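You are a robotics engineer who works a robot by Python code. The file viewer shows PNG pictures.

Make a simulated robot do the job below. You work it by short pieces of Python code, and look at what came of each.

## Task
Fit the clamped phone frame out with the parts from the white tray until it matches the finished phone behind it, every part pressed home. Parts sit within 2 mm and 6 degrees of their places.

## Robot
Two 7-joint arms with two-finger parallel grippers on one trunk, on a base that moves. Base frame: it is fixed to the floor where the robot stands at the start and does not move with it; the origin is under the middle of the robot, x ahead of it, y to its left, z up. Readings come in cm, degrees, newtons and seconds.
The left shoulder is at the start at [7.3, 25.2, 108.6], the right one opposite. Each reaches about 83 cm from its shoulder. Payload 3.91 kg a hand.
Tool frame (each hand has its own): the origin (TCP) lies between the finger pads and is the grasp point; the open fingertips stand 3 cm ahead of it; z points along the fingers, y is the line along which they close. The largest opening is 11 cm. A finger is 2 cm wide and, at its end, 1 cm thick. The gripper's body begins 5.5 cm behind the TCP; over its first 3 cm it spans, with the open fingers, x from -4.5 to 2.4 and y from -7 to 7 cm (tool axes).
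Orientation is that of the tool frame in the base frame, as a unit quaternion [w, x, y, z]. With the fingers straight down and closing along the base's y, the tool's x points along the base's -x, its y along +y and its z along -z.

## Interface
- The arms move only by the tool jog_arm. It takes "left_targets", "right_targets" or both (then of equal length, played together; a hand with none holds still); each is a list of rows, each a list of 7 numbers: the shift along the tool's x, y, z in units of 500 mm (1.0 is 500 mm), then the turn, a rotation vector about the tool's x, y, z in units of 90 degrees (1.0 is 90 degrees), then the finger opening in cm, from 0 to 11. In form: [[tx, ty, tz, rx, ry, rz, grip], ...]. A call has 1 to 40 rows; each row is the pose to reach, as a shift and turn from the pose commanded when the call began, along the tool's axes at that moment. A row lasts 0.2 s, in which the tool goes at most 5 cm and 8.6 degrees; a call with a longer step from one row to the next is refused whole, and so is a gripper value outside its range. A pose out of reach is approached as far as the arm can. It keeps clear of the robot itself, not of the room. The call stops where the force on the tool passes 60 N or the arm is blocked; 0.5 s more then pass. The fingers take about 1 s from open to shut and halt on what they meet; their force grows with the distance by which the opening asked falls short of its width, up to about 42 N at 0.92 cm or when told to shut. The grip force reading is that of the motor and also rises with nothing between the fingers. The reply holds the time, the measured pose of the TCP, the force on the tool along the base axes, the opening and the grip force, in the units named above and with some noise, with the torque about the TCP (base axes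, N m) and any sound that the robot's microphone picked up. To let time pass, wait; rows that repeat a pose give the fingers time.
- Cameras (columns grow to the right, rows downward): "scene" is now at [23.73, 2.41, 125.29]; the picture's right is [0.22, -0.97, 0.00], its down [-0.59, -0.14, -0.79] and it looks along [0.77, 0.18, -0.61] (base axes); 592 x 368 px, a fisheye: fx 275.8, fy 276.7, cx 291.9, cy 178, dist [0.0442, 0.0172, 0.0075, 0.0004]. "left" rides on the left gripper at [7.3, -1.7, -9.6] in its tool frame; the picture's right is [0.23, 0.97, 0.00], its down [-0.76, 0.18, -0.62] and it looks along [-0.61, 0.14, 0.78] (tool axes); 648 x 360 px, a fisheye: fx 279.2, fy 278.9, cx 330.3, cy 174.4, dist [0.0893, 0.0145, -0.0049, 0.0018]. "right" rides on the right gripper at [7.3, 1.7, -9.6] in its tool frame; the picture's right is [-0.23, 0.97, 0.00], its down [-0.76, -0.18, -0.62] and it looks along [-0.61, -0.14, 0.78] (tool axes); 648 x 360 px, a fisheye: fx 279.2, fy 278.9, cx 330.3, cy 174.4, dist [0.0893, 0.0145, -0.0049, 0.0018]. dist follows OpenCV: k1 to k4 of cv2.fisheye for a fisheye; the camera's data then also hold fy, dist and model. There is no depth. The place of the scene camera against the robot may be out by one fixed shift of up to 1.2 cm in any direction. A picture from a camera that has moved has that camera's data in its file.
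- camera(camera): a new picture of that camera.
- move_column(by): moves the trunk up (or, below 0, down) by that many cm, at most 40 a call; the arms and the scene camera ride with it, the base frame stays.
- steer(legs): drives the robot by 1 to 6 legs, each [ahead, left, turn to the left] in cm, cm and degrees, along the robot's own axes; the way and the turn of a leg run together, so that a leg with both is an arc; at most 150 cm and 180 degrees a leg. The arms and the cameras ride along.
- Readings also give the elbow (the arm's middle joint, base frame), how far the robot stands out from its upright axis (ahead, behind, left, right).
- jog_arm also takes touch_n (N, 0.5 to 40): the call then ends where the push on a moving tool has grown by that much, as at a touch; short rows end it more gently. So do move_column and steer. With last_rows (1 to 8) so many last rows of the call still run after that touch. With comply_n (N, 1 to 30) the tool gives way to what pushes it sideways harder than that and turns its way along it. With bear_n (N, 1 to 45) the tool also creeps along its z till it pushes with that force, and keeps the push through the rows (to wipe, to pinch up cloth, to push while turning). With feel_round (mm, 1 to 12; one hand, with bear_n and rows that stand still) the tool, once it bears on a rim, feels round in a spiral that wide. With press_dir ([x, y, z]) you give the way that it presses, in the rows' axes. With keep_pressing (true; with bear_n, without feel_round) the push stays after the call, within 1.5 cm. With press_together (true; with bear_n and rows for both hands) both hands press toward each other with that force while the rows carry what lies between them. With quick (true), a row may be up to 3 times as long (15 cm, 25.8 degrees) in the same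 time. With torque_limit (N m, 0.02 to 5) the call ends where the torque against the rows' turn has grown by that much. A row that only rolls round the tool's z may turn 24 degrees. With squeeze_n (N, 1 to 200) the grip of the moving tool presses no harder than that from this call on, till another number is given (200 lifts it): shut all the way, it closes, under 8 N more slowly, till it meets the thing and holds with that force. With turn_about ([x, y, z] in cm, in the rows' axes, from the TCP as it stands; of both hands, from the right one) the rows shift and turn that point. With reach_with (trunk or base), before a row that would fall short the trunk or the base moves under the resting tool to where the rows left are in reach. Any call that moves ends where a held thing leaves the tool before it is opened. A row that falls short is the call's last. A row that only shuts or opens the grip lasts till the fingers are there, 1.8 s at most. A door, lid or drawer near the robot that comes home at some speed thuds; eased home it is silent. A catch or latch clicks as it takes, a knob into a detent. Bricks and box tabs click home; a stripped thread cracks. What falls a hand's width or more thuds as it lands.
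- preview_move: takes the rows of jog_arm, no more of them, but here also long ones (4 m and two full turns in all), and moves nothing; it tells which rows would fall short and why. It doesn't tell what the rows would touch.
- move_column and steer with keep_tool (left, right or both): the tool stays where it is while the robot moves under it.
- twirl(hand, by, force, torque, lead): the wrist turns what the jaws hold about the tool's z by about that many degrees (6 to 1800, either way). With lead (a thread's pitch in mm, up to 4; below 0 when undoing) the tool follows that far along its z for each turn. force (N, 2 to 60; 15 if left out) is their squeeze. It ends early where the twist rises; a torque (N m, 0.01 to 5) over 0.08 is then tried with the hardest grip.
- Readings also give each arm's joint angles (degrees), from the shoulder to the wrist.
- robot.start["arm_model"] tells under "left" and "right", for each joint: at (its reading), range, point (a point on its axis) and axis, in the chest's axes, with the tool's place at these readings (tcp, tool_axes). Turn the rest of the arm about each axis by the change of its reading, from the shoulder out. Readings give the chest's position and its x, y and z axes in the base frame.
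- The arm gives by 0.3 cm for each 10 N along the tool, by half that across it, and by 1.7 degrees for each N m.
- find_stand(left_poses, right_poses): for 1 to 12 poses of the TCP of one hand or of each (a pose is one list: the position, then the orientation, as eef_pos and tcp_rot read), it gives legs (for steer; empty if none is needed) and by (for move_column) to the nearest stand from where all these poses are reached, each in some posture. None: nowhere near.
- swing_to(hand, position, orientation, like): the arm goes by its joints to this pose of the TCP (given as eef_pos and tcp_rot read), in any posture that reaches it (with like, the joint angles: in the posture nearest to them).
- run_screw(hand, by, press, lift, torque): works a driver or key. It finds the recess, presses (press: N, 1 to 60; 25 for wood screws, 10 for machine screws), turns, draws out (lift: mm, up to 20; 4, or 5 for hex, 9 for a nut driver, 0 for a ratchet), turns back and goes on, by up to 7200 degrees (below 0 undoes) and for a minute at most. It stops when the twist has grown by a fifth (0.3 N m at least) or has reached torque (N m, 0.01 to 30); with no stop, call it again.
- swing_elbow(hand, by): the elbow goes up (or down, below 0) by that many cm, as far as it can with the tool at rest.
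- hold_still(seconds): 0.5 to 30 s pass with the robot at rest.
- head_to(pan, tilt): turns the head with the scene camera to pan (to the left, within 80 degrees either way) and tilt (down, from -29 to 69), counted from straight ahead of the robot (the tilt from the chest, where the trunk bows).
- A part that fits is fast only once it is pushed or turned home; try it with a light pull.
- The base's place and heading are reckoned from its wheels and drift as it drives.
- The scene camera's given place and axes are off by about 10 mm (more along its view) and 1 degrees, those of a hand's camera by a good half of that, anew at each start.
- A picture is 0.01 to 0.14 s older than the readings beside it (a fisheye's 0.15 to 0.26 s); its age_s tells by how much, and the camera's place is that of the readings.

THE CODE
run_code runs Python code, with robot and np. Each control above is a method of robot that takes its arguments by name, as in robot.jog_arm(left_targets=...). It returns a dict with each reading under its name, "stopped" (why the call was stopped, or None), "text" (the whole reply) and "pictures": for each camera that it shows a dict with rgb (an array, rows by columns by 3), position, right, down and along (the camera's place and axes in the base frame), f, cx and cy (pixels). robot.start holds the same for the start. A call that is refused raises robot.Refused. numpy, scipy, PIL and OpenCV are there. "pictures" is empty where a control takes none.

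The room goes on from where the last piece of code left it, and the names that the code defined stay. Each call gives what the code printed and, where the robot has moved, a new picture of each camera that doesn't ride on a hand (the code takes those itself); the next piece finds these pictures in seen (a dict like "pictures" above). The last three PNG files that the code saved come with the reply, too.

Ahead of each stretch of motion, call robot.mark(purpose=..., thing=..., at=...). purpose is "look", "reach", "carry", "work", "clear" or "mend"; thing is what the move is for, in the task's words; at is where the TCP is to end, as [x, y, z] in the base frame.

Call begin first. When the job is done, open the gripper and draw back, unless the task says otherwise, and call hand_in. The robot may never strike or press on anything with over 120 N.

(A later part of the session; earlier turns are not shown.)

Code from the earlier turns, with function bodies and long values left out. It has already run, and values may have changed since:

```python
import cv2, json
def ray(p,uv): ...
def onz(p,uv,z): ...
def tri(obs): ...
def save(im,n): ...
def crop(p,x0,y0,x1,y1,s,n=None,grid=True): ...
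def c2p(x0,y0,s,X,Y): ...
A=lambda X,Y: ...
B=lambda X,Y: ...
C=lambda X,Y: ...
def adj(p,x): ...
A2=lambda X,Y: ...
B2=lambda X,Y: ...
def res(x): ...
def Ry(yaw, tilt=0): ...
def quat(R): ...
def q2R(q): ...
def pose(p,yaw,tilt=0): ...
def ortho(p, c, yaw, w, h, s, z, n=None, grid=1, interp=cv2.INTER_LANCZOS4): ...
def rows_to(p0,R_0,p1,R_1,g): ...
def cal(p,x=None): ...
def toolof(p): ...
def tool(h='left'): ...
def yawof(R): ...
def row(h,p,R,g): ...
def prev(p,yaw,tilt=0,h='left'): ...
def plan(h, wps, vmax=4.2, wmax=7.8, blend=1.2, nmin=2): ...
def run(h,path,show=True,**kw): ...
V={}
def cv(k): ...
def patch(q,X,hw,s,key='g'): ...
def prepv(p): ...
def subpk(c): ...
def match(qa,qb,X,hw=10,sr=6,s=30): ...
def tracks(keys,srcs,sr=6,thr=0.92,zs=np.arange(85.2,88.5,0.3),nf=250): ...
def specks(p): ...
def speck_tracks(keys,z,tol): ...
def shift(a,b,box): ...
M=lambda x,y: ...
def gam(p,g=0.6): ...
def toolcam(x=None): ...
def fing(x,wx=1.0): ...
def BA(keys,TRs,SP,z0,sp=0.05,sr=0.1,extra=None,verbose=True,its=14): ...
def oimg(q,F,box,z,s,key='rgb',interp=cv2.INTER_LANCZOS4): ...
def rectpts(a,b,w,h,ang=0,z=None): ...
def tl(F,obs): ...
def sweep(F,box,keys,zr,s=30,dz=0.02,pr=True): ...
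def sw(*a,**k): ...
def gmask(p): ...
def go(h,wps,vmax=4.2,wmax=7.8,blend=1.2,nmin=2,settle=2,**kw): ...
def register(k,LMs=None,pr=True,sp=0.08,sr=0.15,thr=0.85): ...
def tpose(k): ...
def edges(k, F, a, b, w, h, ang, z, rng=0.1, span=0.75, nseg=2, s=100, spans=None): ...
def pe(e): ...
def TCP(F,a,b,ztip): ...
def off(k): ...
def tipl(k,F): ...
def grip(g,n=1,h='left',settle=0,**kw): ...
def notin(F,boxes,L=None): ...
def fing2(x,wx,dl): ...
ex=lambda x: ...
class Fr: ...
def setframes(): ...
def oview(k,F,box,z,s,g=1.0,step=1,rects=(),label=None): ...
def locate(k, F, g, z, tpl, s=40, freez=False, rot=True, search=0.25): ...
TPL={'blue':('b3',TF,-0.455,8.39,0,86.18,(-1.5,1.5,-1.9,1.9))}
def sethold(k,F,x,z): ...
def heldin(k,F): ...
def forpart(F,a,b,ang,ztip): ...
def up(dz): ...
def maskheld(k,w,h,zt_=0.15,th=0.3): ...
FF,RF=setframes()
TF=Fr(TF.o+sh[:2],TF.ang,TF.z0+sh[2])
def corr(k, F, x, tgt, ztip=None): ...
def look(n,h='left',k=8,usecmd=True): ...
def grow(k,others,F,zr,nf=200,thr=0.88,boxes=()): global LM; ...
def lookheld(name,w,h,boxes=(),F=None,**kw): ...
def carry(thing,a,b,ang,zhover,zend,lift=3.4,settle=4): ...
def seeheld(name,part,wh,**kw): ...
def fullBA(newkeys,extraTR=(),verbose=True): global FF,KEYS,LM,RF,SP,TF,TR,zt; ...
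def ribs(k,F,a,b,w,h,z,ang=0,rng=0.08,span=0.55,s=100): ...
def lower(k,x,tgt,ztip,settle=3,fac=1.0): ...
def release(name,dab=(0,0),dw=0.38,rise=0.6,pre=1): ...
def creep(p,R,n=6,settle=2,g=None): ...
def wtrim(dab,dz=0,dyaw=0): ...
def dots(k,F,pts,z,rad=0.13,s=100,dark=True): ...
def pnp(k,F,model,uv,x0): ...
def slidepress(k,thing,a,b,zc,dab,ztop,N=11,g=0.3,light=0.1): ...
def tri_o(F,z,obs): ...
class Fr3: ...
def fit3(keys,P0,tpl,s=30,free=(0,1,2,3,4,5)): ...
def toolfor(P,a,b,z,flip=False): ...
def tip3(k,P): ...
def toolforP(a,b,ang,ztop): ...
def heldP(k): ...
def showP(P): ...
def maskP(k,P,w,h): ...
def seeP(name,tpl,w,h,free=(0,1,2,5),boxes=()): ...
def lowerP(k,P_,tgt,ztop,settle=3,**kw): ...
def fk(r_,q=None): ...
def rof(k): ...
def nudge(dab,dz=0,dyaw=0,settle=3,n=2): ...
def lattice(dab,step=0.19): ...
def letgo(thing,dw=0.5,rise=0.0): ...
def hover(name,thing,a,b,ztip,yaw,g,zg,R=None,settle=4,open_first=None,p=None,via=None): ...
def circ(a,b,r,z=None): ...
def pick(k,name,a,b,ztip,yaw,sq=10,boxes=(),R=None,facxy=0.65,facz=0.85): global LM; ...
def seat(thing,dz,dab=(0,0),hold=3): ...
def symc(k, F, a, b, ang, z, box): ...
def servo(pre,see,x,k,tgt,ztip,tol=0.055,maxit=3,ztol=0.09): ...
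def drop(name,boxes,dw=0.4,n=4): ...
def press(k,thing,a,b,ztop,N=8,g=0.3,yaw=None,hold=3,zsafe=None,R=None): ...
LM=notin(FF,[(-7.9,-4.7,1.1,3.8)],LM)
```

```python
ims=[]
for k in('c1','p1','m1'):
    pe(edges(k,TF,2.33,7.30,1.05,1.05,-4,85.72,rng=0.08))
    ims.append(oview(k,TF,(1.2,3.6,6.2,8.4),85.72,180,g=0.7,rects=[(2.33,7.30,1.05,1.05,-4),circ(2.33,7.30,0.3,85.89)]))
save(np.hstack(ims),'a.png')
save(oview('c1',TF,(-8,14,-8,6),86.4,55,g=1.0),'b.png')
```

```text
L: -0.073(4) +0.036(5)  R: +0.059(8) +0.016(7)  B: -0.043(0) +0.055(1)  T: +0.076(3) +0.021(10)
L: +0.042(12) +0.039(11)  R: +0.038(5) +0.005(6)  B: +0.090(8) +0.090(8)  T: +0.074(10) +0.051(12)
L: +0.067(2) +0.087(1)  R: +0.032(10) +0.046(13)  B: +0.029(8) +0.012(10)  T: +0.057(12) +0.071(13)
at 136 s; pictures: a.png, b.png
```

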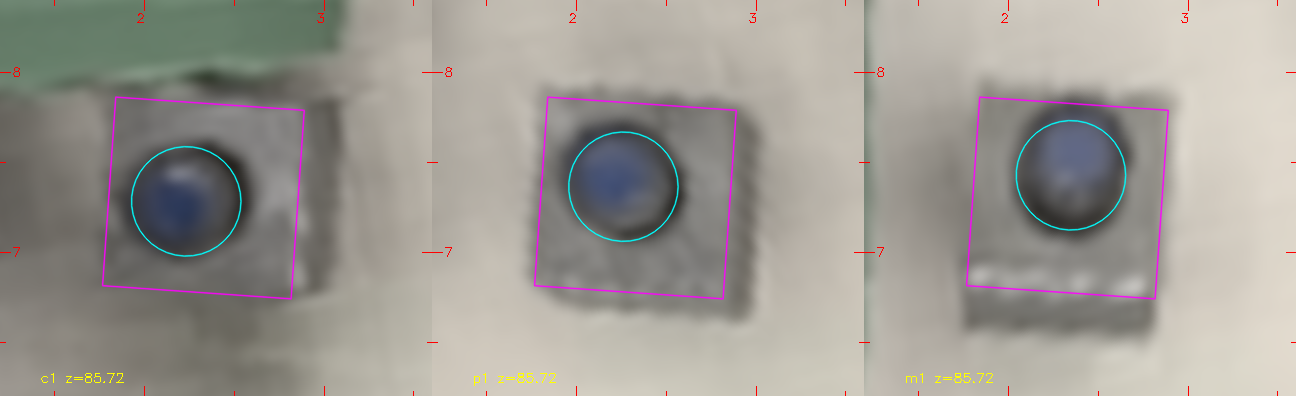

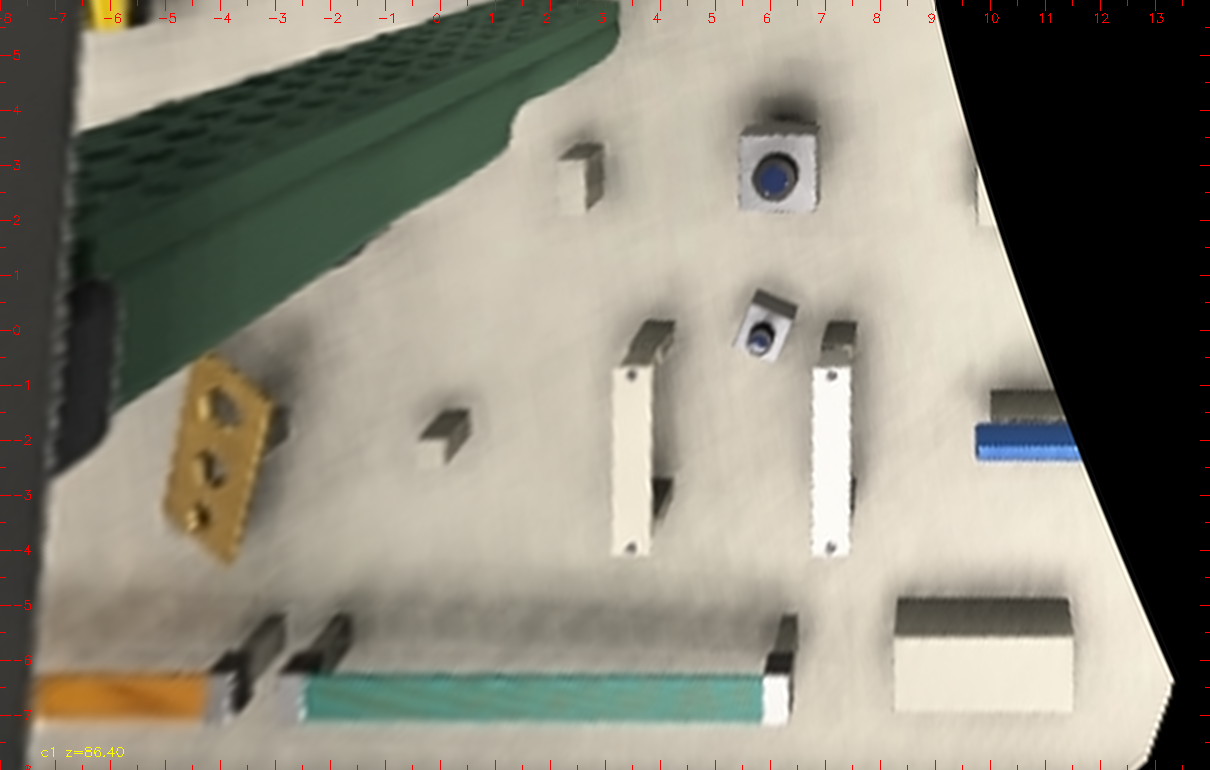

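```python
r=pick('c1','c2',2.33,7.32,85.61,126.3,boxes=[(1.4,3.3,6.4,8.3)])
save(oview('c2',TF,(0,5,5,9.5),85.72,180,g=0.7,rects=[(2.33,7.30,1.1,1.1,-4),circ(2.33,7.30,0.3,85.89)]),'a.png')
```

```text
t=138.4 cmd [73.33 37.66 88.88] 126.4 cam [73.1  37.62 88.8 ] 126.34 [0.08 0.11] meas [73.18, 37.58, 88.9] F [-0.2, -0.2, -0.6] w 1.02 19.1
    ["left joints allow a turn about the tool's z of: [120.0, -220.0]"]
c2: n=15 med=0.45 bad=5 tool [73.239 37.578 88.751] 126.29 tilt [-0.07  0.09] | vis-cmd [-0.087 -0.085 -0.133] vis-cam [-0.087 -0.085 -0.133] tip-cmd [-0.091 -0.081 -0.133]
(array([ 2.283,  7.316, 85.59 ]), np.float64(86.29))
at 138 s; pictures: scene, a.png
```

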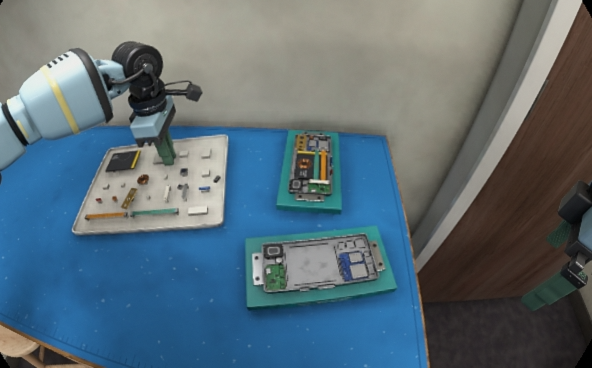

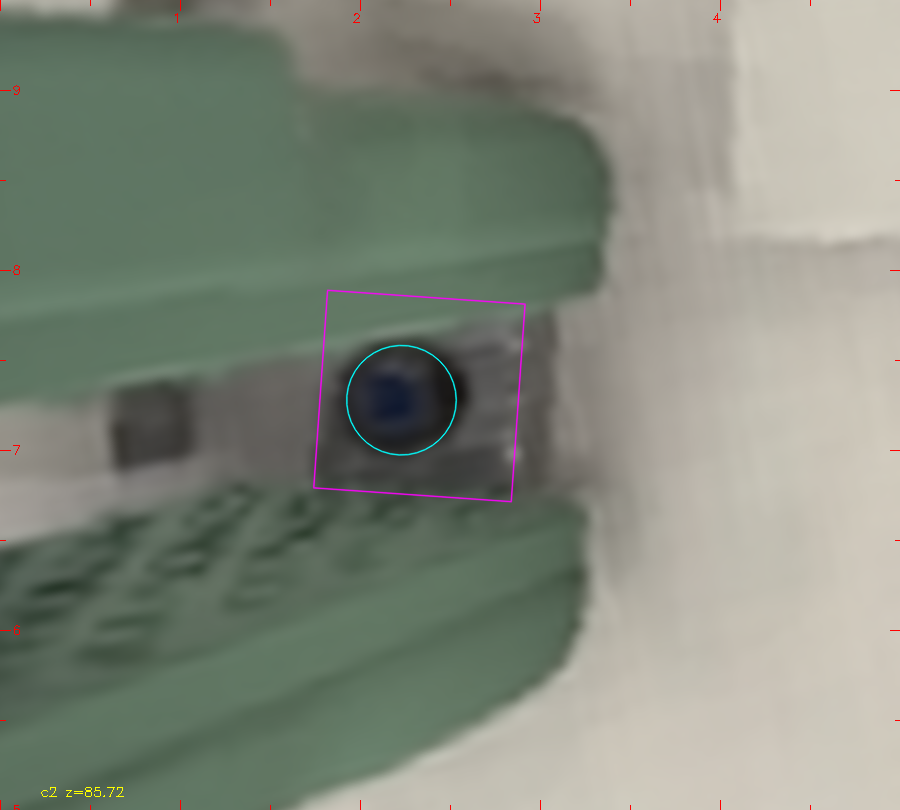

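```python
sethold('c2',TF,(2.335,7.316,-3.7),85.72)
TPL['camM']=('c2',TF,2.335,7.316,-3.7,85.72,(-0.45,0.62,-0.45,0.35))
r=carry('mid camera',5.157,2.359,0,87.92,87.38)
x=seeheld('c3','camM',(1.3,1.3),rot=False)
save(oview('c3',FF,(2,9,-1,5),87.1,150,g=0.8,rects=[(5.157,2.359,1.29,1.29,0),rectpts(x[0],x[1],1.1,1.1,x[2],x[3]),(6.673,2.351,1.59,1.59,0)]),'a.png')
```

```text
in hand [ 0.052 -0.004  2.87 ] -179.99
t=141.9 cmd [74.82 -2.13 91.12] 128.8 cam [74.84 -2.02 91.13] 128.95 [0.1  0.07] meas [74.91, -1.93, 91.2] F [-0.4, -0.5, 0.1] w 1.02 18.5
    ["left joints allow a turn about the tool's z of: [180.0, -160.0]"]
[120.7, 4.4, -89.8, 89.2, -89.5, 90.2, 7.6]
c3: n=105 med=0.23 bad=8 tool [74.917 -1.996 91.055] 128.96 tilt [0.12 0.12] | vis-cmd [ 0.096  0.134 -0.065] vis-cam [ 0.096  0.134 -0.065] tip-cmd [ 0.102  0.14  -0.065]
tips (array([ 5.06 ,  2.523, 87.855]), np.float64(90.15)) expected [ 5.112  2.526 87.985] 0.16 seen [ 5.094  2.529  0.161 87.985] 0.801
at 142 s; pictures: scene, a.png
```

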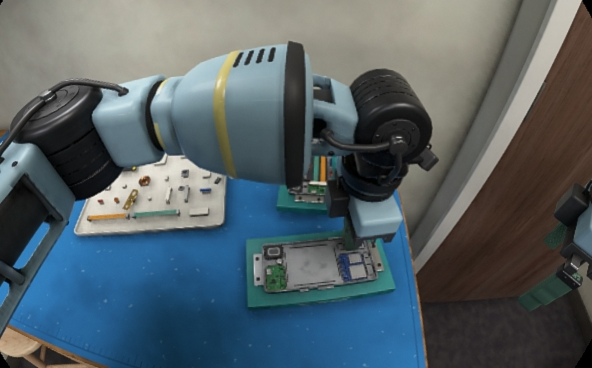

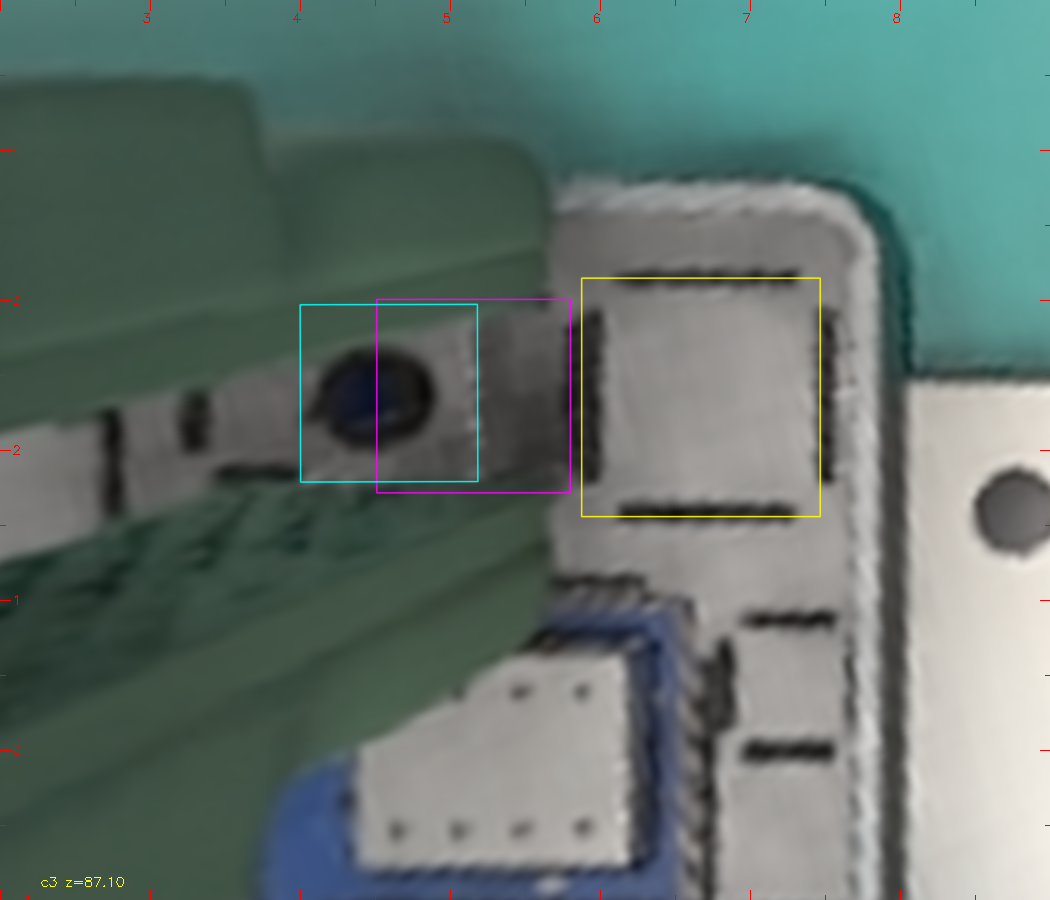

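```python
see=lambda k:seeheld(k,'camM',(1.3,1.3),rot=False)
x,k=servo('c4',see,x,'c3',(5.165,2.359,0),87.64,tol=0.05)
save(oview(k,FF,(2,9,-1,5),87.1,150,g=0.8,rects=[(5.157,2.359,1.29,1.29,0),rectpts(x[0],x[1],1.1,1.1,x[2],x[3]),(6.673,2.351,1.59,1.59,0)]),'a.png')
```

```text
lattice (-1, 0) gives [ 0.104 -0.128] wanted [ 0.071 -0.17 ]
t=143.2 cmd [74.79 -2.27 90.9 ] 128.8 cam [74.69 -2.21 90.91] 128.98 [ 0.15 -0.  ] meas [74.69, -2.23, 90.88] F [0.2, -0.7, -0.2] w 1.02 18.9
    ["left joints allow a turn about the tool's z of: [180.0, -160.0]"]
c40: n=100 med=0.21 bad=11 tool [74.787 -2.234 90.851] 128.95 tilt [0.1 0.1] | vis-cmd [-0.004  0.038 -0.054] vis-cam [-0.004  0.038 -0.054] tip-cmd [ 0.001  0.043 -0.054]
tips (array([ 5.164,  2.271, 87.651]), np.float64(90.15)) expected [ 5.216  2.274 87.781] 0.15 seen [ 5.201  2.278  0.154 87.781] 0.812
lattice (0, -1) gives [0.004 0.102] wanted [-0.036  0.081]
t=144.3 cmd [74.86 -2.22 90.9 ] 128.8 cam [74.78 -2.11 90.87] 128.93 [0.07 0.03] meas [74.79, -2.14, 90.85] F [0.0, -0.5, 0.1] w 1.02 18.7
    ["left joints allow a turn about the tool's z of: [180.0, -160.0]"]
c41: n=99 med=0.26 bad=10 tool [74.876 -2.173 90.858] 128.97 tilt [0.09 0.07] | vis-cmd [ 0.012  0.045 -0.047] vis-cam [ 0.012  0.045 -0.047] tip-cmd [ 0.017  0.049 -0.047]
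tips (array([ 5.173,  2.377, 87.658]), np.float64(90.17)) expected [ 5.225  2.38  87.788] 0.18 seen [ 5.212  2.384  0.176 87.788] 0.818
at 144 s; pictures: scene, a.png
```

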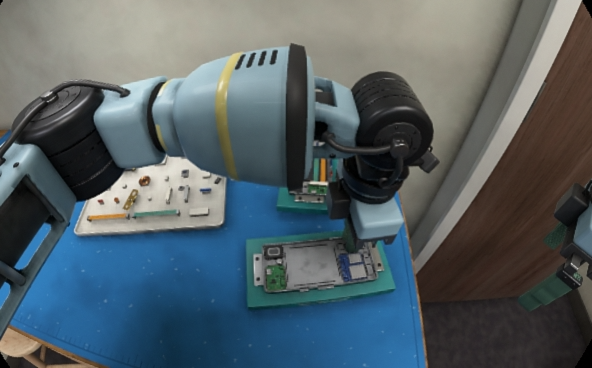

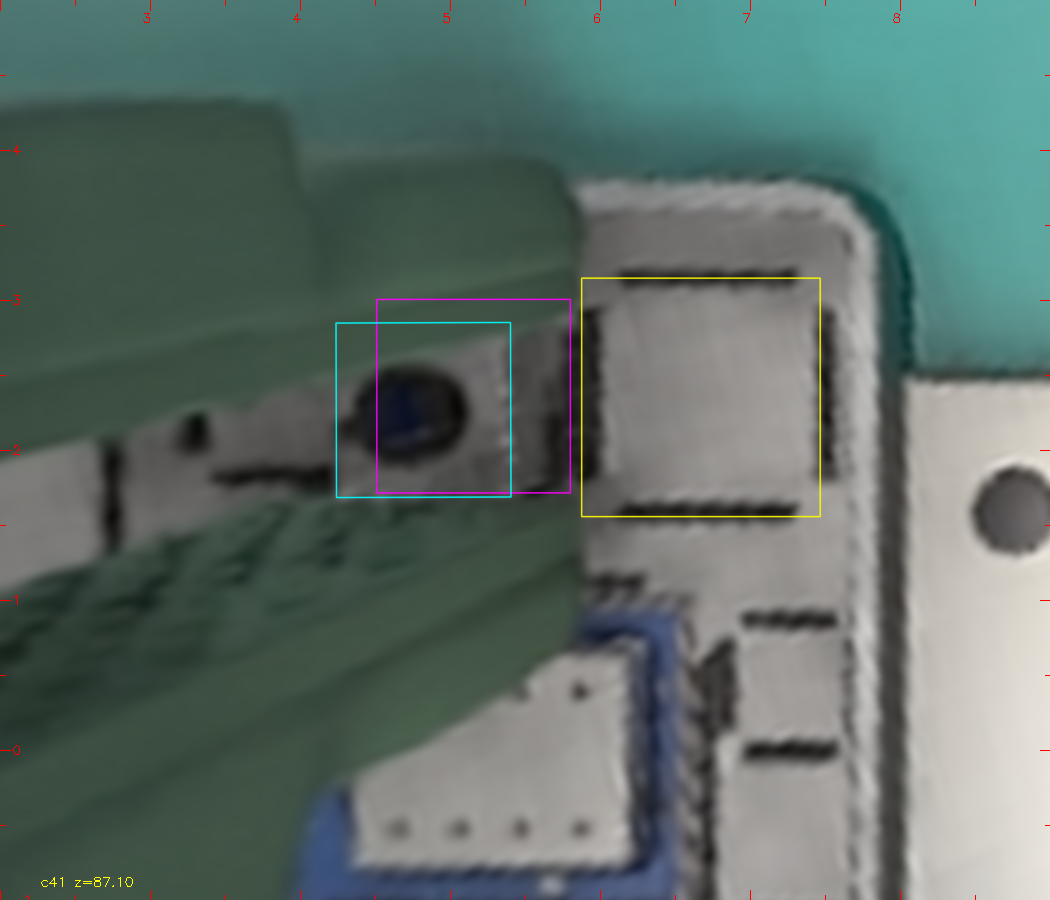

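```python
r=drop('c5',[(4.3,6.0,1.5,3.2)])
ims=[oview('c5',FF,(3.5,7.5,0.5,4),87.38,200,g=0.7,rects=[rectpts(5.157,2.359,1.29,1.29,0,87.1),rectpts(5.157,2.359,1.1,1.1,0,87.38),circ(5.157,2.359,0.3,87.55)])]
save(np.hstack(ims),'a.png')
print(locate('c5',FF,(5.17,2.36,0),87.38,TPL['camM'],rot=False))
```

```text
t=145.5 cmd [74.86 -2.22 90.9 ] 128.8 cam [74.78 -2.11 90.87] 128.93 [0.07 0.03] meas [74.79, -2.14, 90.85] F [-0.3, 0.2, -0.3] w 1.41 0.0
    ["left joints allow a turn about the tool's z of: [180.0, -160.0]"]
c5: n=100 med=0.26 bad=11 tool [74.874 -2.175 90.858] 128.97 tilt [0.1  0.08] | vis-cmd [ 0.01   0.044 -0.047] vis-cam [ 0.01   0.044 -0.047] tip-cmd [ 0.016  0.048 -0.047]
(array([ 5.174,  2.375, 87.658]), np.float64(90.16))
(array([ 5.13 ,  2.361,  0.   , 87.38 ]), np.float32(0.776))
at 146 s; pictures: scene, a.png
```

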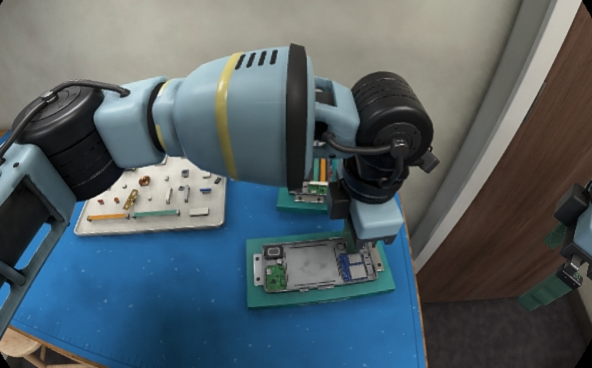

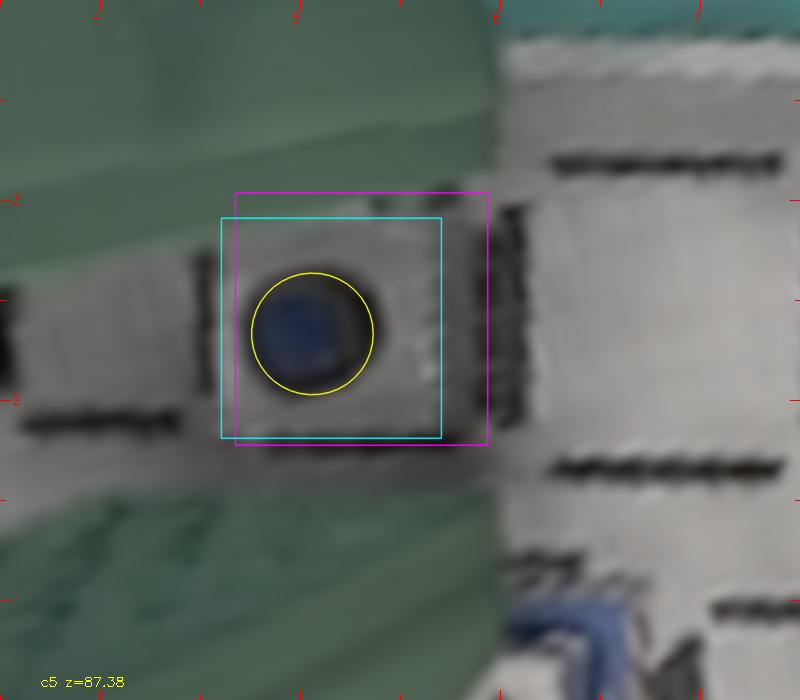

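```python
import matplotlib
```

```text
Traceback (most recent call last):
  File "code105", line 2, in <module>
    import matplotlib
ModuleNotFoundError: No module named 'matplotlib'
at 146 s; pictures: none, as the robot has not moved
```

```python
def prof(k,G,z,a0,a1,b0,b1,s=50): return oimg(cv(k),G,(a0,a1,b0,b1),z,s,interp=cv2.INTER_CUBIC).mean(2).mean(0)
G1=TF.sub(2.335,7.316,-3.7);G2=FF.sub(5.157,2.359,0)
np.set_printoptions(linewidth=250)
print(np.arange(-0.79,1.2,0.04).round(2))
for k,G,z in(('c1',G1,85.72),('c2',G1,85.72),('c5',G2,87.38)):
    print(k,prof(k,G,z,-0.81,1.19,-0.3,0.2,25).round(0))
ims=[np.clip(oimg(cv(k),G,(-1,1.4,-1,1),z,180,interp=cv2.INTER_CUBIC)*1.7,0,255) for k,G,z in(('c1',G1,85.72),('c5',G2,87.38),('c2',G1,85.72))]
save(np.hstack(ims),'a.png')
```

```text
[-0.79 -0.75 -0.71 -0.67 -0.63 -0.59 -0.55 -0.51 -0.47 -0.43 -0.39 -0.35 -0.31 -0.27 -0.23 -0.19 -0.15 -0.11 -0.07 -0.03  0.01  0.05  0.09  0.13  0.17  0.21  0.25  0.29  0.33  0.37  0.41  0.45  0.49  0.53  0.57  0.61  0.65  0.69  0.73  0.77  0.81
  0.85  0.89  0.93  0.97  1.01  1.05  1.09  1.13  1.17]
c1 [ 79.  81.  84.  87.  88.  86.  77.  71.  62.  49.  41.  38.  37.  38.  40.  45.  48.  47.  46.  47.  47.  46.  42.  37.  30.  35.  56.  79.  95. 101. 101. 101. 104. 102.  88.  75.  69.  71.  84. 107. 119. 119. 119. 120. 123. 126. 130. 136. 140.
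 142.]
c2 [ 67.  66.  66.  67.  67.  65.  59.  51.  42.  32.  25.  22.  22.  21.  20.  20.  20.  20.  21.  22.  21.  19.  15.  13.  16.  22.  35.  48.  54.  55.  55.  57.  61.  63.  59.  54.  51.  53.  66.  87.  97.  98. 100. 100. 100. 103. 107. 112. 116.
 121.]
c5 [ 63.  62.  54.  34.  22.  46.  83.  95.  80.  52.  31.  24.  24.  24.  24.  23.  23.  22.  22.  21.  20.  19.  19.  19.  22.  33.  54.  73.  80.  80.  80.  83.  77.  61.  48.  43.  44.  40.  29.  22.  25.  30.  28.  27.  43.  84. 109. 110. 109.
 110.]
at 146 s; pictures: a.png
```

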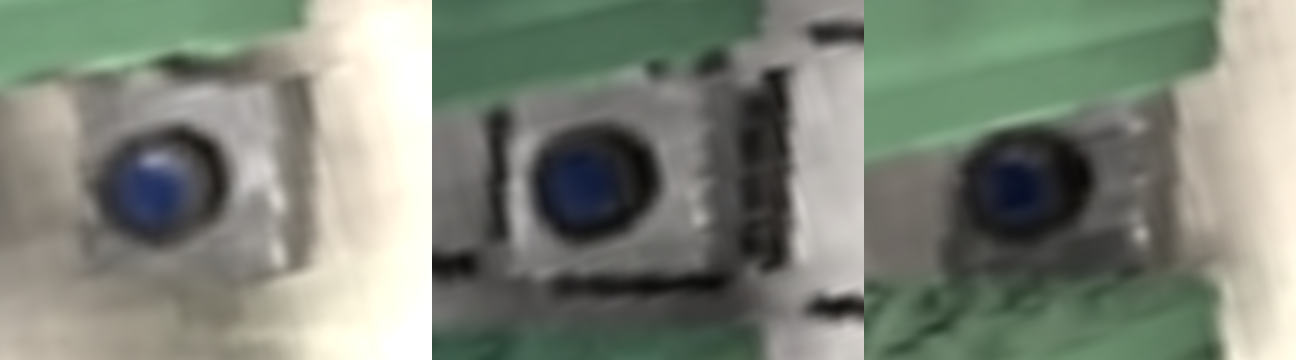

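```python
r=press('c5','mid camera',5.15,2.36,87.54,N=7,g=0.1)
print(r['snap'])
```

```text
t=148.1 cmd [74.84 -2.21 90.63] 128.8 cam [74.77 -2.21 90.75] 128.95 [0.24 0.11] meas [74.61, -2.14, 91.04] F [-0.2, 0.9, 6.1] w 0.0 7.1
    ["left joints allow a turn about the tool's z of: [180.0, -160.0]", 'heard: snap']
mean force [-0.56, 0.69, 6.14] tip z meas 87.84
True
at 148 s; pictures: scene
```

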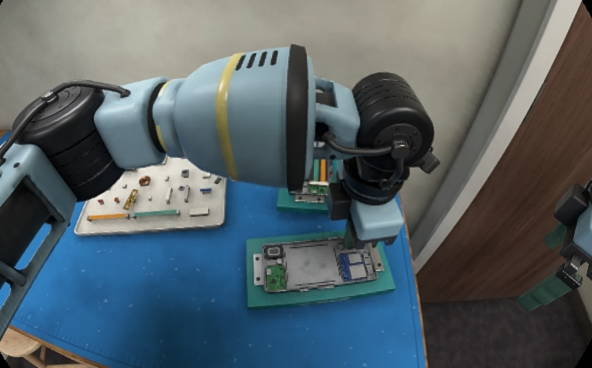

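```python
LM=notin(FF,[(4.3,6.0,1.5,3.2)],LM)
r=hover('C1','big camera',6.16,2.9,87.25,130,2.3,86.33)
ims=[]
for k in('C1','c1','tr1'):
    ims.append(oview(k,TF,(4.9,7.5,1.7,4.1),86.4,170,g=0.9,rects=[(6.16,2.9,1.4,1.4,0),circ(6.16,2.9,0.4,86.61)]))
    pe(edges(k,TF,6.16,2.9,1.4,1.4,0,86.4,rng=0.1))
save(np.hstack(ims),'a.png');save(V['C1']['rgb'],'b.png')
```

```text
t=151.2 cmd [72.34 31.77 90.41] 130.0 cam [72.13 31.73 90.31] 129.84 [ 0.12 -0.01] meas [72.28, 31.71, 90.4] F [0.5, -0.2, 0.9] w 2.3 0.1
    ["left joints allow a turn about the tool's z of: [130.0, -200.0]"]
[118.9, 40.7, -89.0, 83.7, -90.7, 90.1, -33.3]
C1: n=10 med=0.75 bad=5 tool [72.251 31.659 90.311] 130.06 tilt [ 0.06 -0.08] | vis-cmd [-0.093 -0.116 -0.1  ] vis-cam [-0.093 -0.116 -0.1  ] tip-cmd [-0.09 -0.12 -0.1 ]
(array([ 6.194,  2.754, 87.15 ]), np.float64(90.06))
L: +0.056(12) +0.042(10)  R: -0.007(4) +0.100(2)  B: +0.026(11) +0.034(4)  T: -0.026(7) -0.083(4)
L: +0.048(8) -0.028(4)  R: -0.029(25) -0.037(20)  B: -0.110(7) +0.014(4)  T: -0.071(19) -0.061(17)
L: +0.024(9) +0.035(12)  R: +0.075(5) +0.034(16)  B: +0.005(7) -0.028(8)  T: +0.000(11) +0.045(11)
at 151 s; pictures: scene, a.png, b.png
```

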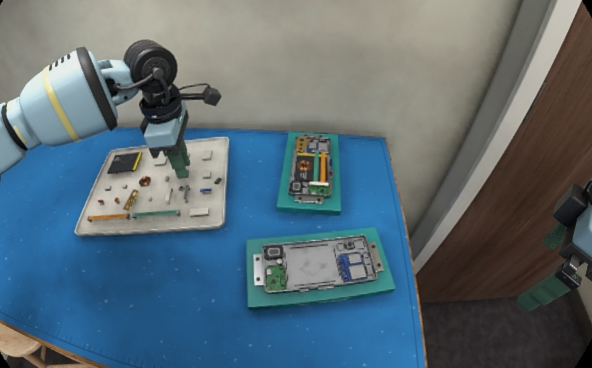

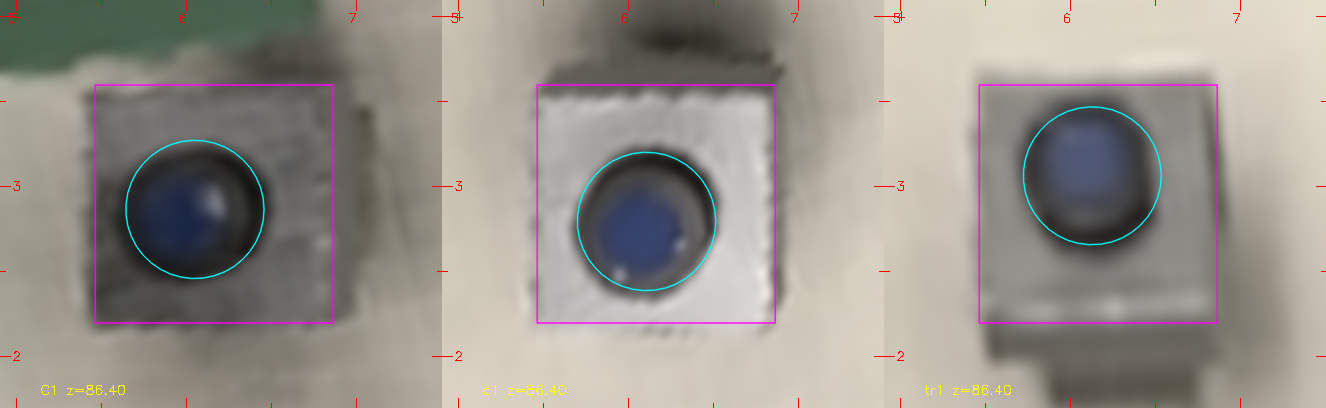

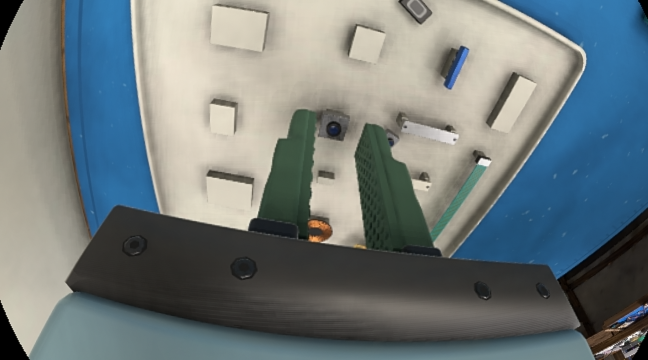

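```python
r=pick('C1','C2',6.16,2.885,86.35,130,boxes=[(5.2,7.2,1.9,3.9)])
save(oview('C2',TF,(4,9,0.5,5),86.46,180,g=0.7,rects=[(6.16,2.885,1.4,1.4,0),circ(6.16,2.885,0.4,86.63)]),'a.png')
```

```text
t=153.4 cmd [72.39 31.84 89.6 ] 130.0 cam [72.35 31.87 89.47] 129.77 [ 0.05 -0.04] meas [72.31, 31.94, 89.57] F [-0.4, -0.1, -0.2] w 1.33 10.7
    ["left joints allow a turn about the tool's z of: [130.0, -200.0]"]
C2: n=11 med=0.83 bad=6 tool [72.4   31.796 89.501] 129.98 tilt [0.12 0.1 ] | vis-cmd [ 0.009 -0.047 -0.095] vis-cam [ 0.009 -0.047 -0.095] tip-cmd [ 0.015 -0.041 -0.095]
(array([ 6.179,  2.965, 86.34 ]), np.float64(89.98))
at 153 s; pictures: scene, a.png
```

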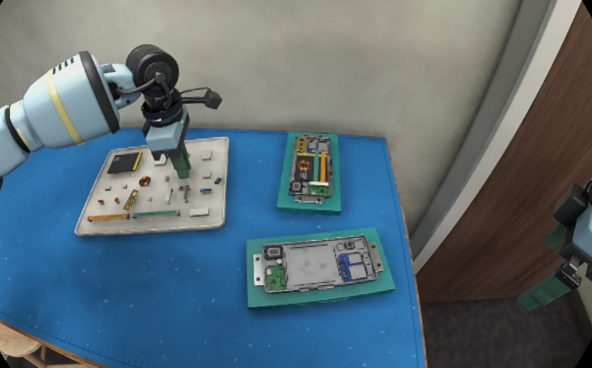

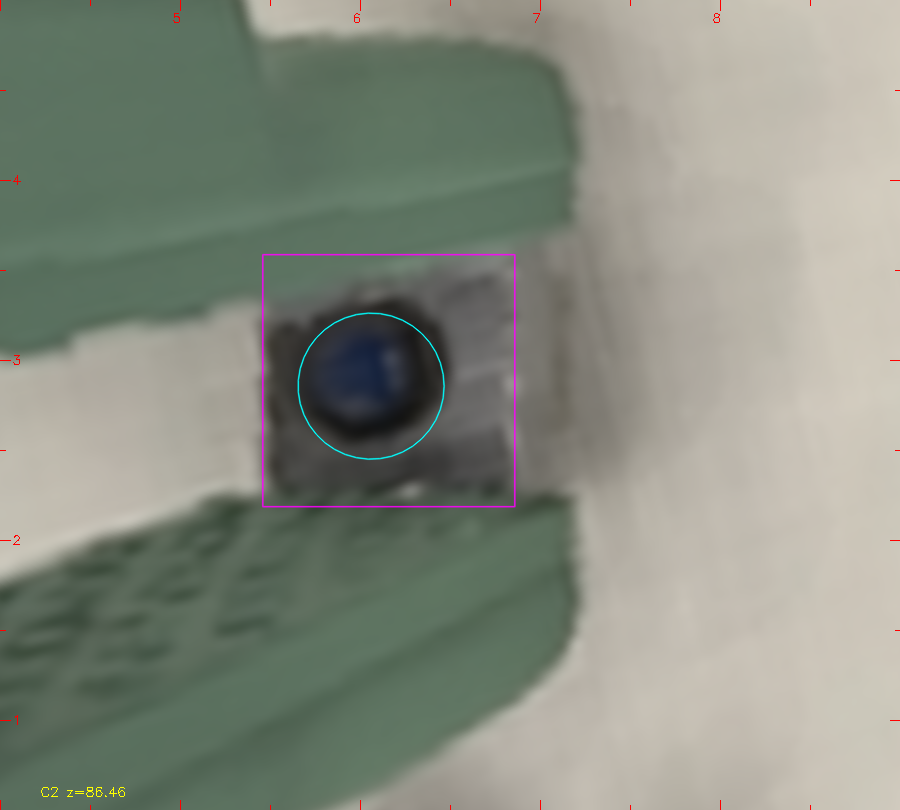

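```python
sethold('C2',TF,(6.17,2.965,0),86.46)
TPL['camB']=('C2',TF,6.17,2.965,0,86.46,(-0.6,0.78,-0.55,0.35))
r=carry('big camera',6.673+0.06,2.351-0.12,0,87.9,87.38)
x=seeheld('C3','camB',(1.6,1.6),rot=False)
save(oview('C3',FF,(3,10,-1,5),87.1,150,g=0.8,rects=[(6.673,2.351,1.59,1.59,0),rectpts(x[0],x[1],1.4,1.4,x[2],x[3])]),'a.png')
```

```text
in hand [-0.009 -0.001  2.88 ] -179.98
t=156.7 cmd [75.75 -3.48 91.1 ] 128.8 cam [75.5  -3.37 91.09] 128.91 [0.12 0.25] meas [75.65, -3.44, 91.22] F [-0.4, -0.2, -0.3] w 1.33 10.5
    ["left joints allow a turn about the tool's z of: [170.0, -160.0]"]
[121.7, 1.6, -90.0, 86.4, -88.7, 90.3, 7.5]
C3: n=83 med=0.24 bad=4 tool [75.594 -3.443 91.092] 128.95 tilt [0.11 0.13] | vis-cmd [-0.156  0.041 -0.008] vis-cam [-0.156  0.041 -0.008] tip-cmd [-0.15   0.048 -0.008]
tips (array([ 6.611,  2.143, 87.892]), np.float64(90.14)) expected [ 6.602  2.143 88.012] 0.16 seen [ 6.592  2.143  0.164 88.012] 0.698
at 157 s; pictures: scene, a.png
```

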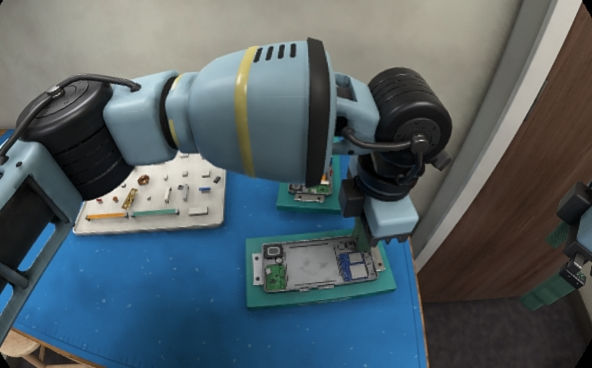

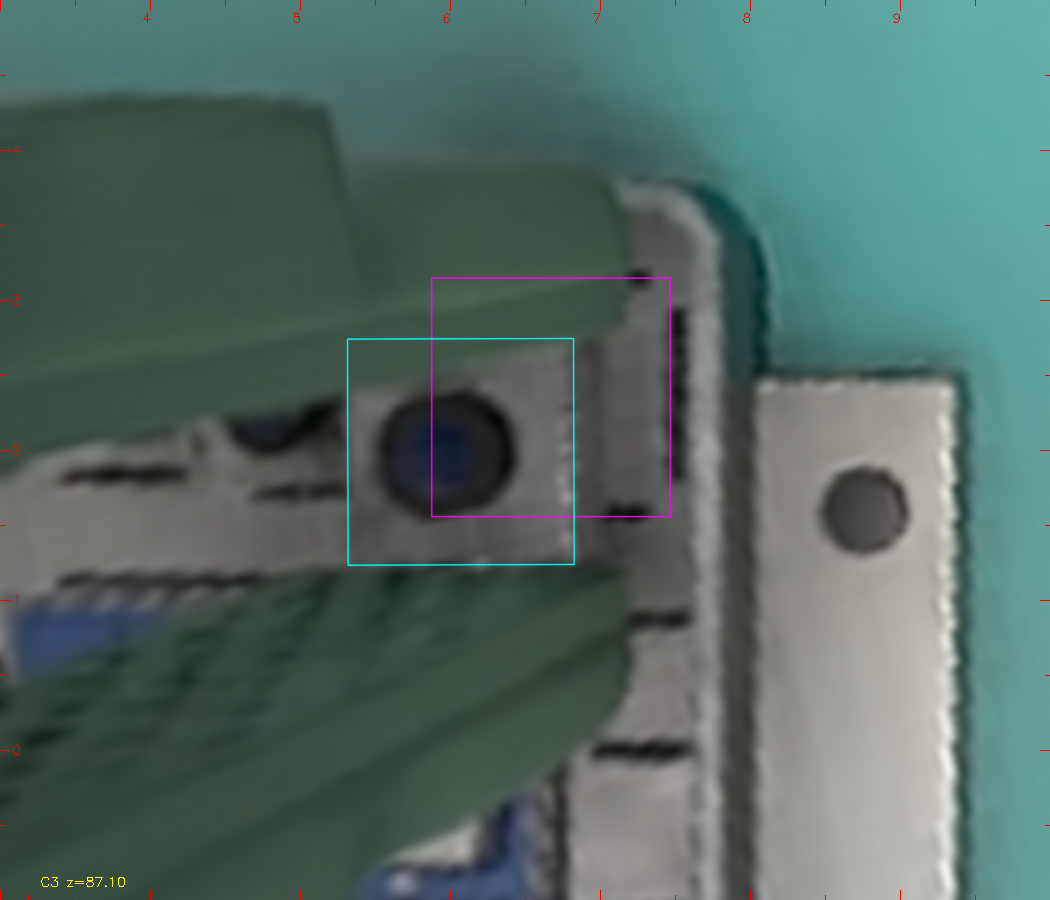

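```python
see=lambda k:seeheld(k,'camB',(1.6,1.6),rot=False)
x,k=servo('C4',see,x,'C3',(6.685,2.351,0),87.64,tol=0.055)
save(oview(k,FF,(3,10,-1,5),87.1,150,g=0.8,rects=[(6.673,2.351,1.59,1.59,0),rectpts(x[0],x[1],1.4,1.4,x[2],x[3])]),'a.png')
```

```text
lattice (-1, -3) gives [0.113 0.174] wanted [0.093 0.208]
t=158.0 cmd [75.95 -3.45 90.85] 128.8 cam [75.74 -3.43 90.86] 128.83 [0.06 0.27] meas [75.82, -3.57, 90.82] F [0.2, -0.4, 0.9] w 1.33 10.0
    ["left joints allow a turn about the tool's z of: [170.0, -160.0]"]
C40: n=74 med=0.26 bad=4 tool [75.958 -3.516 90.833] 128.99 tilt [0.12 0.04] | vis-cmd [ 0.007 -0.065 -0.015] vis-cam [ 0.007 -0.065 -0.015] tip-cmd [ 0.013 -0.063 -0.015]
tips (array([ 6.9  ,  2.379, 87.633]), np.float64(90.18)) expected [ 6.891  2.379 87.753] 0.21 seen [ 6.875  2.377  0.205 87.753] 0.671
lattice (2, 3) gives [-0.215 -0.038] wanted [-0.19  -0.026]
t=159.1 cmd [75.79 -3.32 90.85] 128.8 cam [75.65 -3.39 90.93] 128.8 [-0.07  0.25] meas [75.73, -3.32, 90.82] F [0.9, 0.1, -0.4] w 1.33 9.7
    ["left joints allow a turn about the tool's z of: [170.0, -160.0]"]
C41: n=78 med=0.24 bad=5 tool [75.747 -3.421 90.825] 128.96 tilt [0.12 0.13] | vis-cmd [-0.045 -0.101 -0.023] vis-cam [-0.045 -0.101 -0.023] tip-cmd [-0.039 -0.094 -0.023]
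tips (array([ 6.69 ,  2.277, 87.625]), np.float64(90.15)) expected [ 6.681  2.277 87.745] 0.18 seen [ 6.666  2.275  0.175 87.745] 0.657
lattice (0, -1) gives [0.003 0.102] wanted [0.019 0.076]
t=160.2 cmd [75.86 -3.27 90.85] 128.8 cam [75.72 -3.31 90.9 ] 128.81 [-0.03  0.26] meas [75.77, -3.24, 90.83] F [0.0, 0.9, 0.6] w 1.33 10.4
    ["left joints allow a turn about the tool's z of: [170.0, -160.0]"]
C42: n=77 med=0.28 bad=4 tool [75.831 -3.371 90.828] 128.95 tilt [0.12 0.11] | vis-cmd [-0.032 -0.106 -0.02 ] vis-cam [-0.032 -0.106 -0.02 ] tip-cmd [-0.026 -0.1   -0.019]
tips (array([ 6.705,  2.373, 87.629]), np.float64(90.14)) expected [ 6.696  2.373 87.748] 0.16 seen [ 6.675  2.373  0.164 87.748] 0.642
at 160 s; pictures: scene, a.png
```

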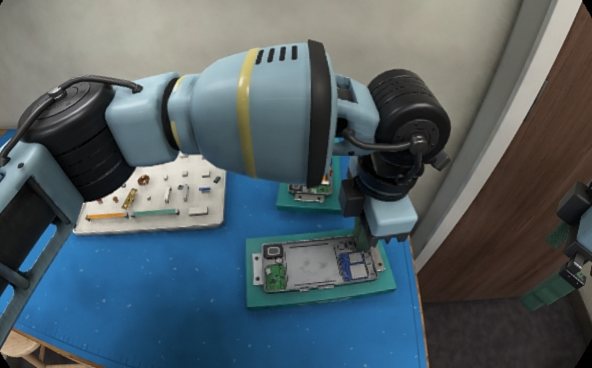

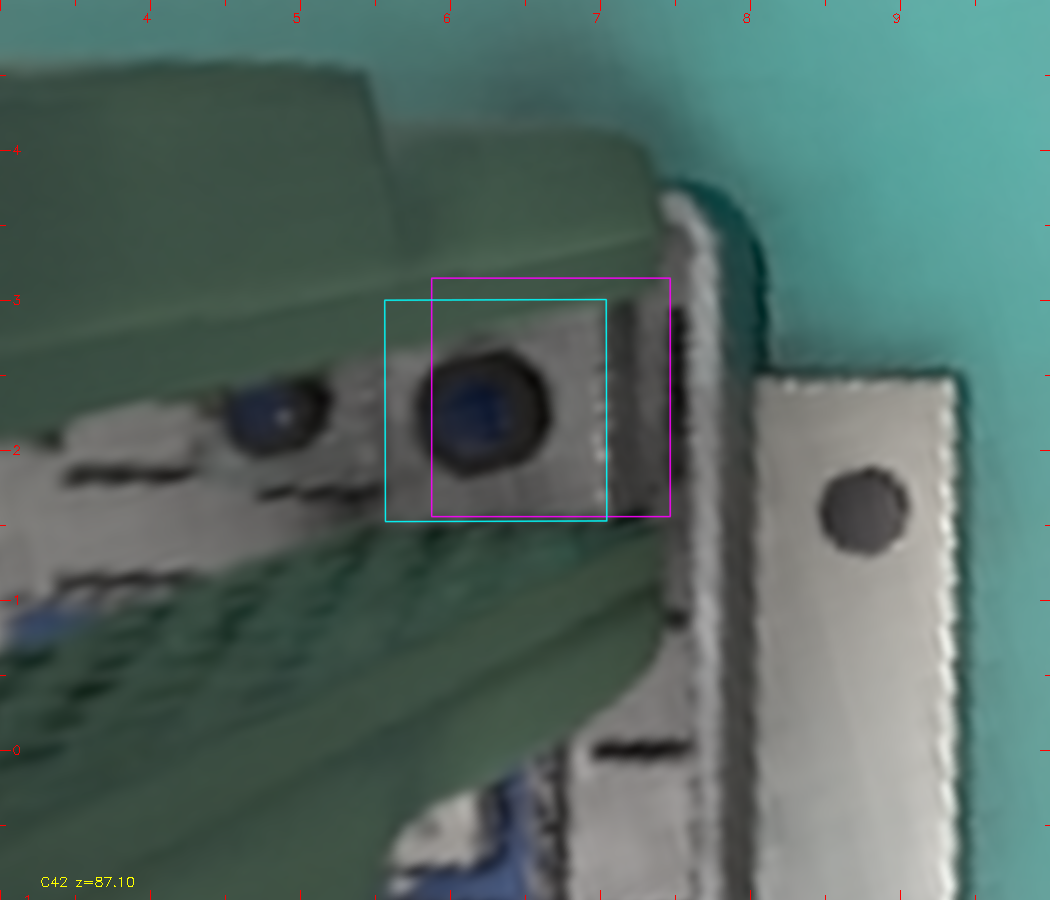

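```python
r=drop('C5',[(5.7,7.6,1.4,3.3)])
save(oview('C5',FF,(4,8.5,0.5,4),87.3,200,g=0.7,rects=[rectpts(6.673,2.351,1.59,1.59,0,87.1),rectpts(6.673,2.351,1.4,1.4,0,87.3),circ(6.673,2.351,0.4,87.52)]),'a.png')
print(locate('C5',FF,(6.67,2.36,0),87.3,TPL['camB'],rot=False))
```

```text
t=161.2 cmd [75.86 -3.27 90.85] 128.8 cam [75.72 -3.31 90.9 ] 128.81 [-0.02  0.26] meas [75.76, -3.24, 90.83] F [-0.7, -0.3, 0.2] w 1.73 0.1
    ["left joints allow a turn about the tool's z of: [170.0, -160.0]"]
C5: n=82 med=0.32 bad=6 tool [75.835 -3.373 90.835] 128.96 tilt [0.08 0.1 ] | vis-cmd [-0.029 -0.108 -0.013] vis-cam [-0.029 -0.108 -0.013] tip-cmd [-0.025 -0.103 -0.013]
(array([ 6.708,  2.372, 87.635]), np.float64(90.16))
(array([ 6.645,  2.316,  0.   , 87.3  ]), np.float32(0.569))
at 161 s; pictures: scene, a.png
```

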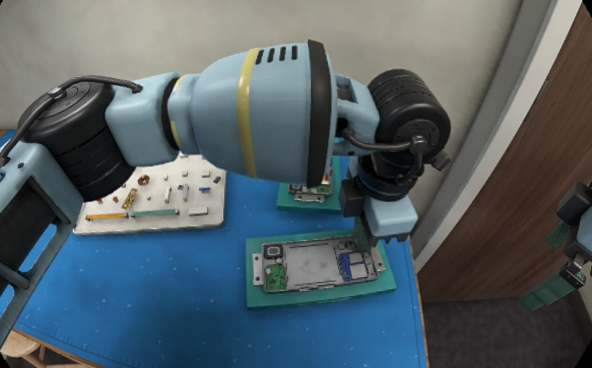

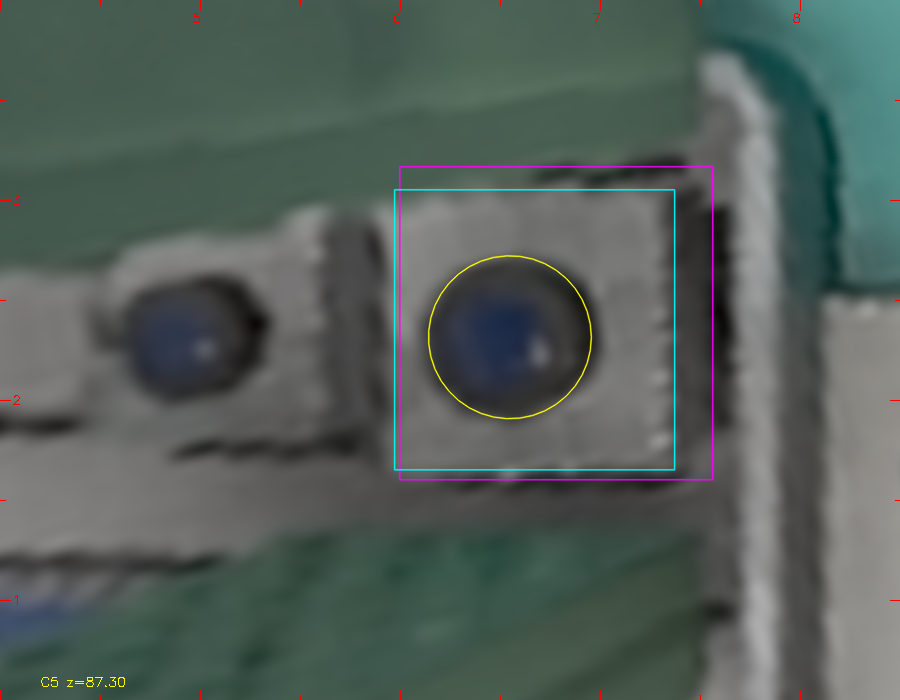

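```python
r=press('C5','big camera',6.68,2.35,87.53,N=7,g=0.1)
print(r['snap'])
ims=[oview(k,TF,(-12.8,-6,-4.5,0),86.45,90,g=1.0) for k in('tr1','tr2s','b1','s1')]
save(np.vstack([np.hstack(ims[:2]),np.hstack(ims[2:])]),'a.png')
```

```text
t=164.2 cmd [75.83 -3.26 90.58] 128.8 cam [75.81 -3.11 90.93] 128.84 [0.09 0.27] meas [75.71, -3.38, 90.98] F [-1.7, 2.6, 8.2] w 0.0 2.1
    ["left joints allow a turn about the tool's z of: [170.0, -160.0]", 'heard: snap']
mean force [-1.7, 2.1, 8.36] tip z meas 87.78
True
at 164 s; pictures: scene, a.png
```

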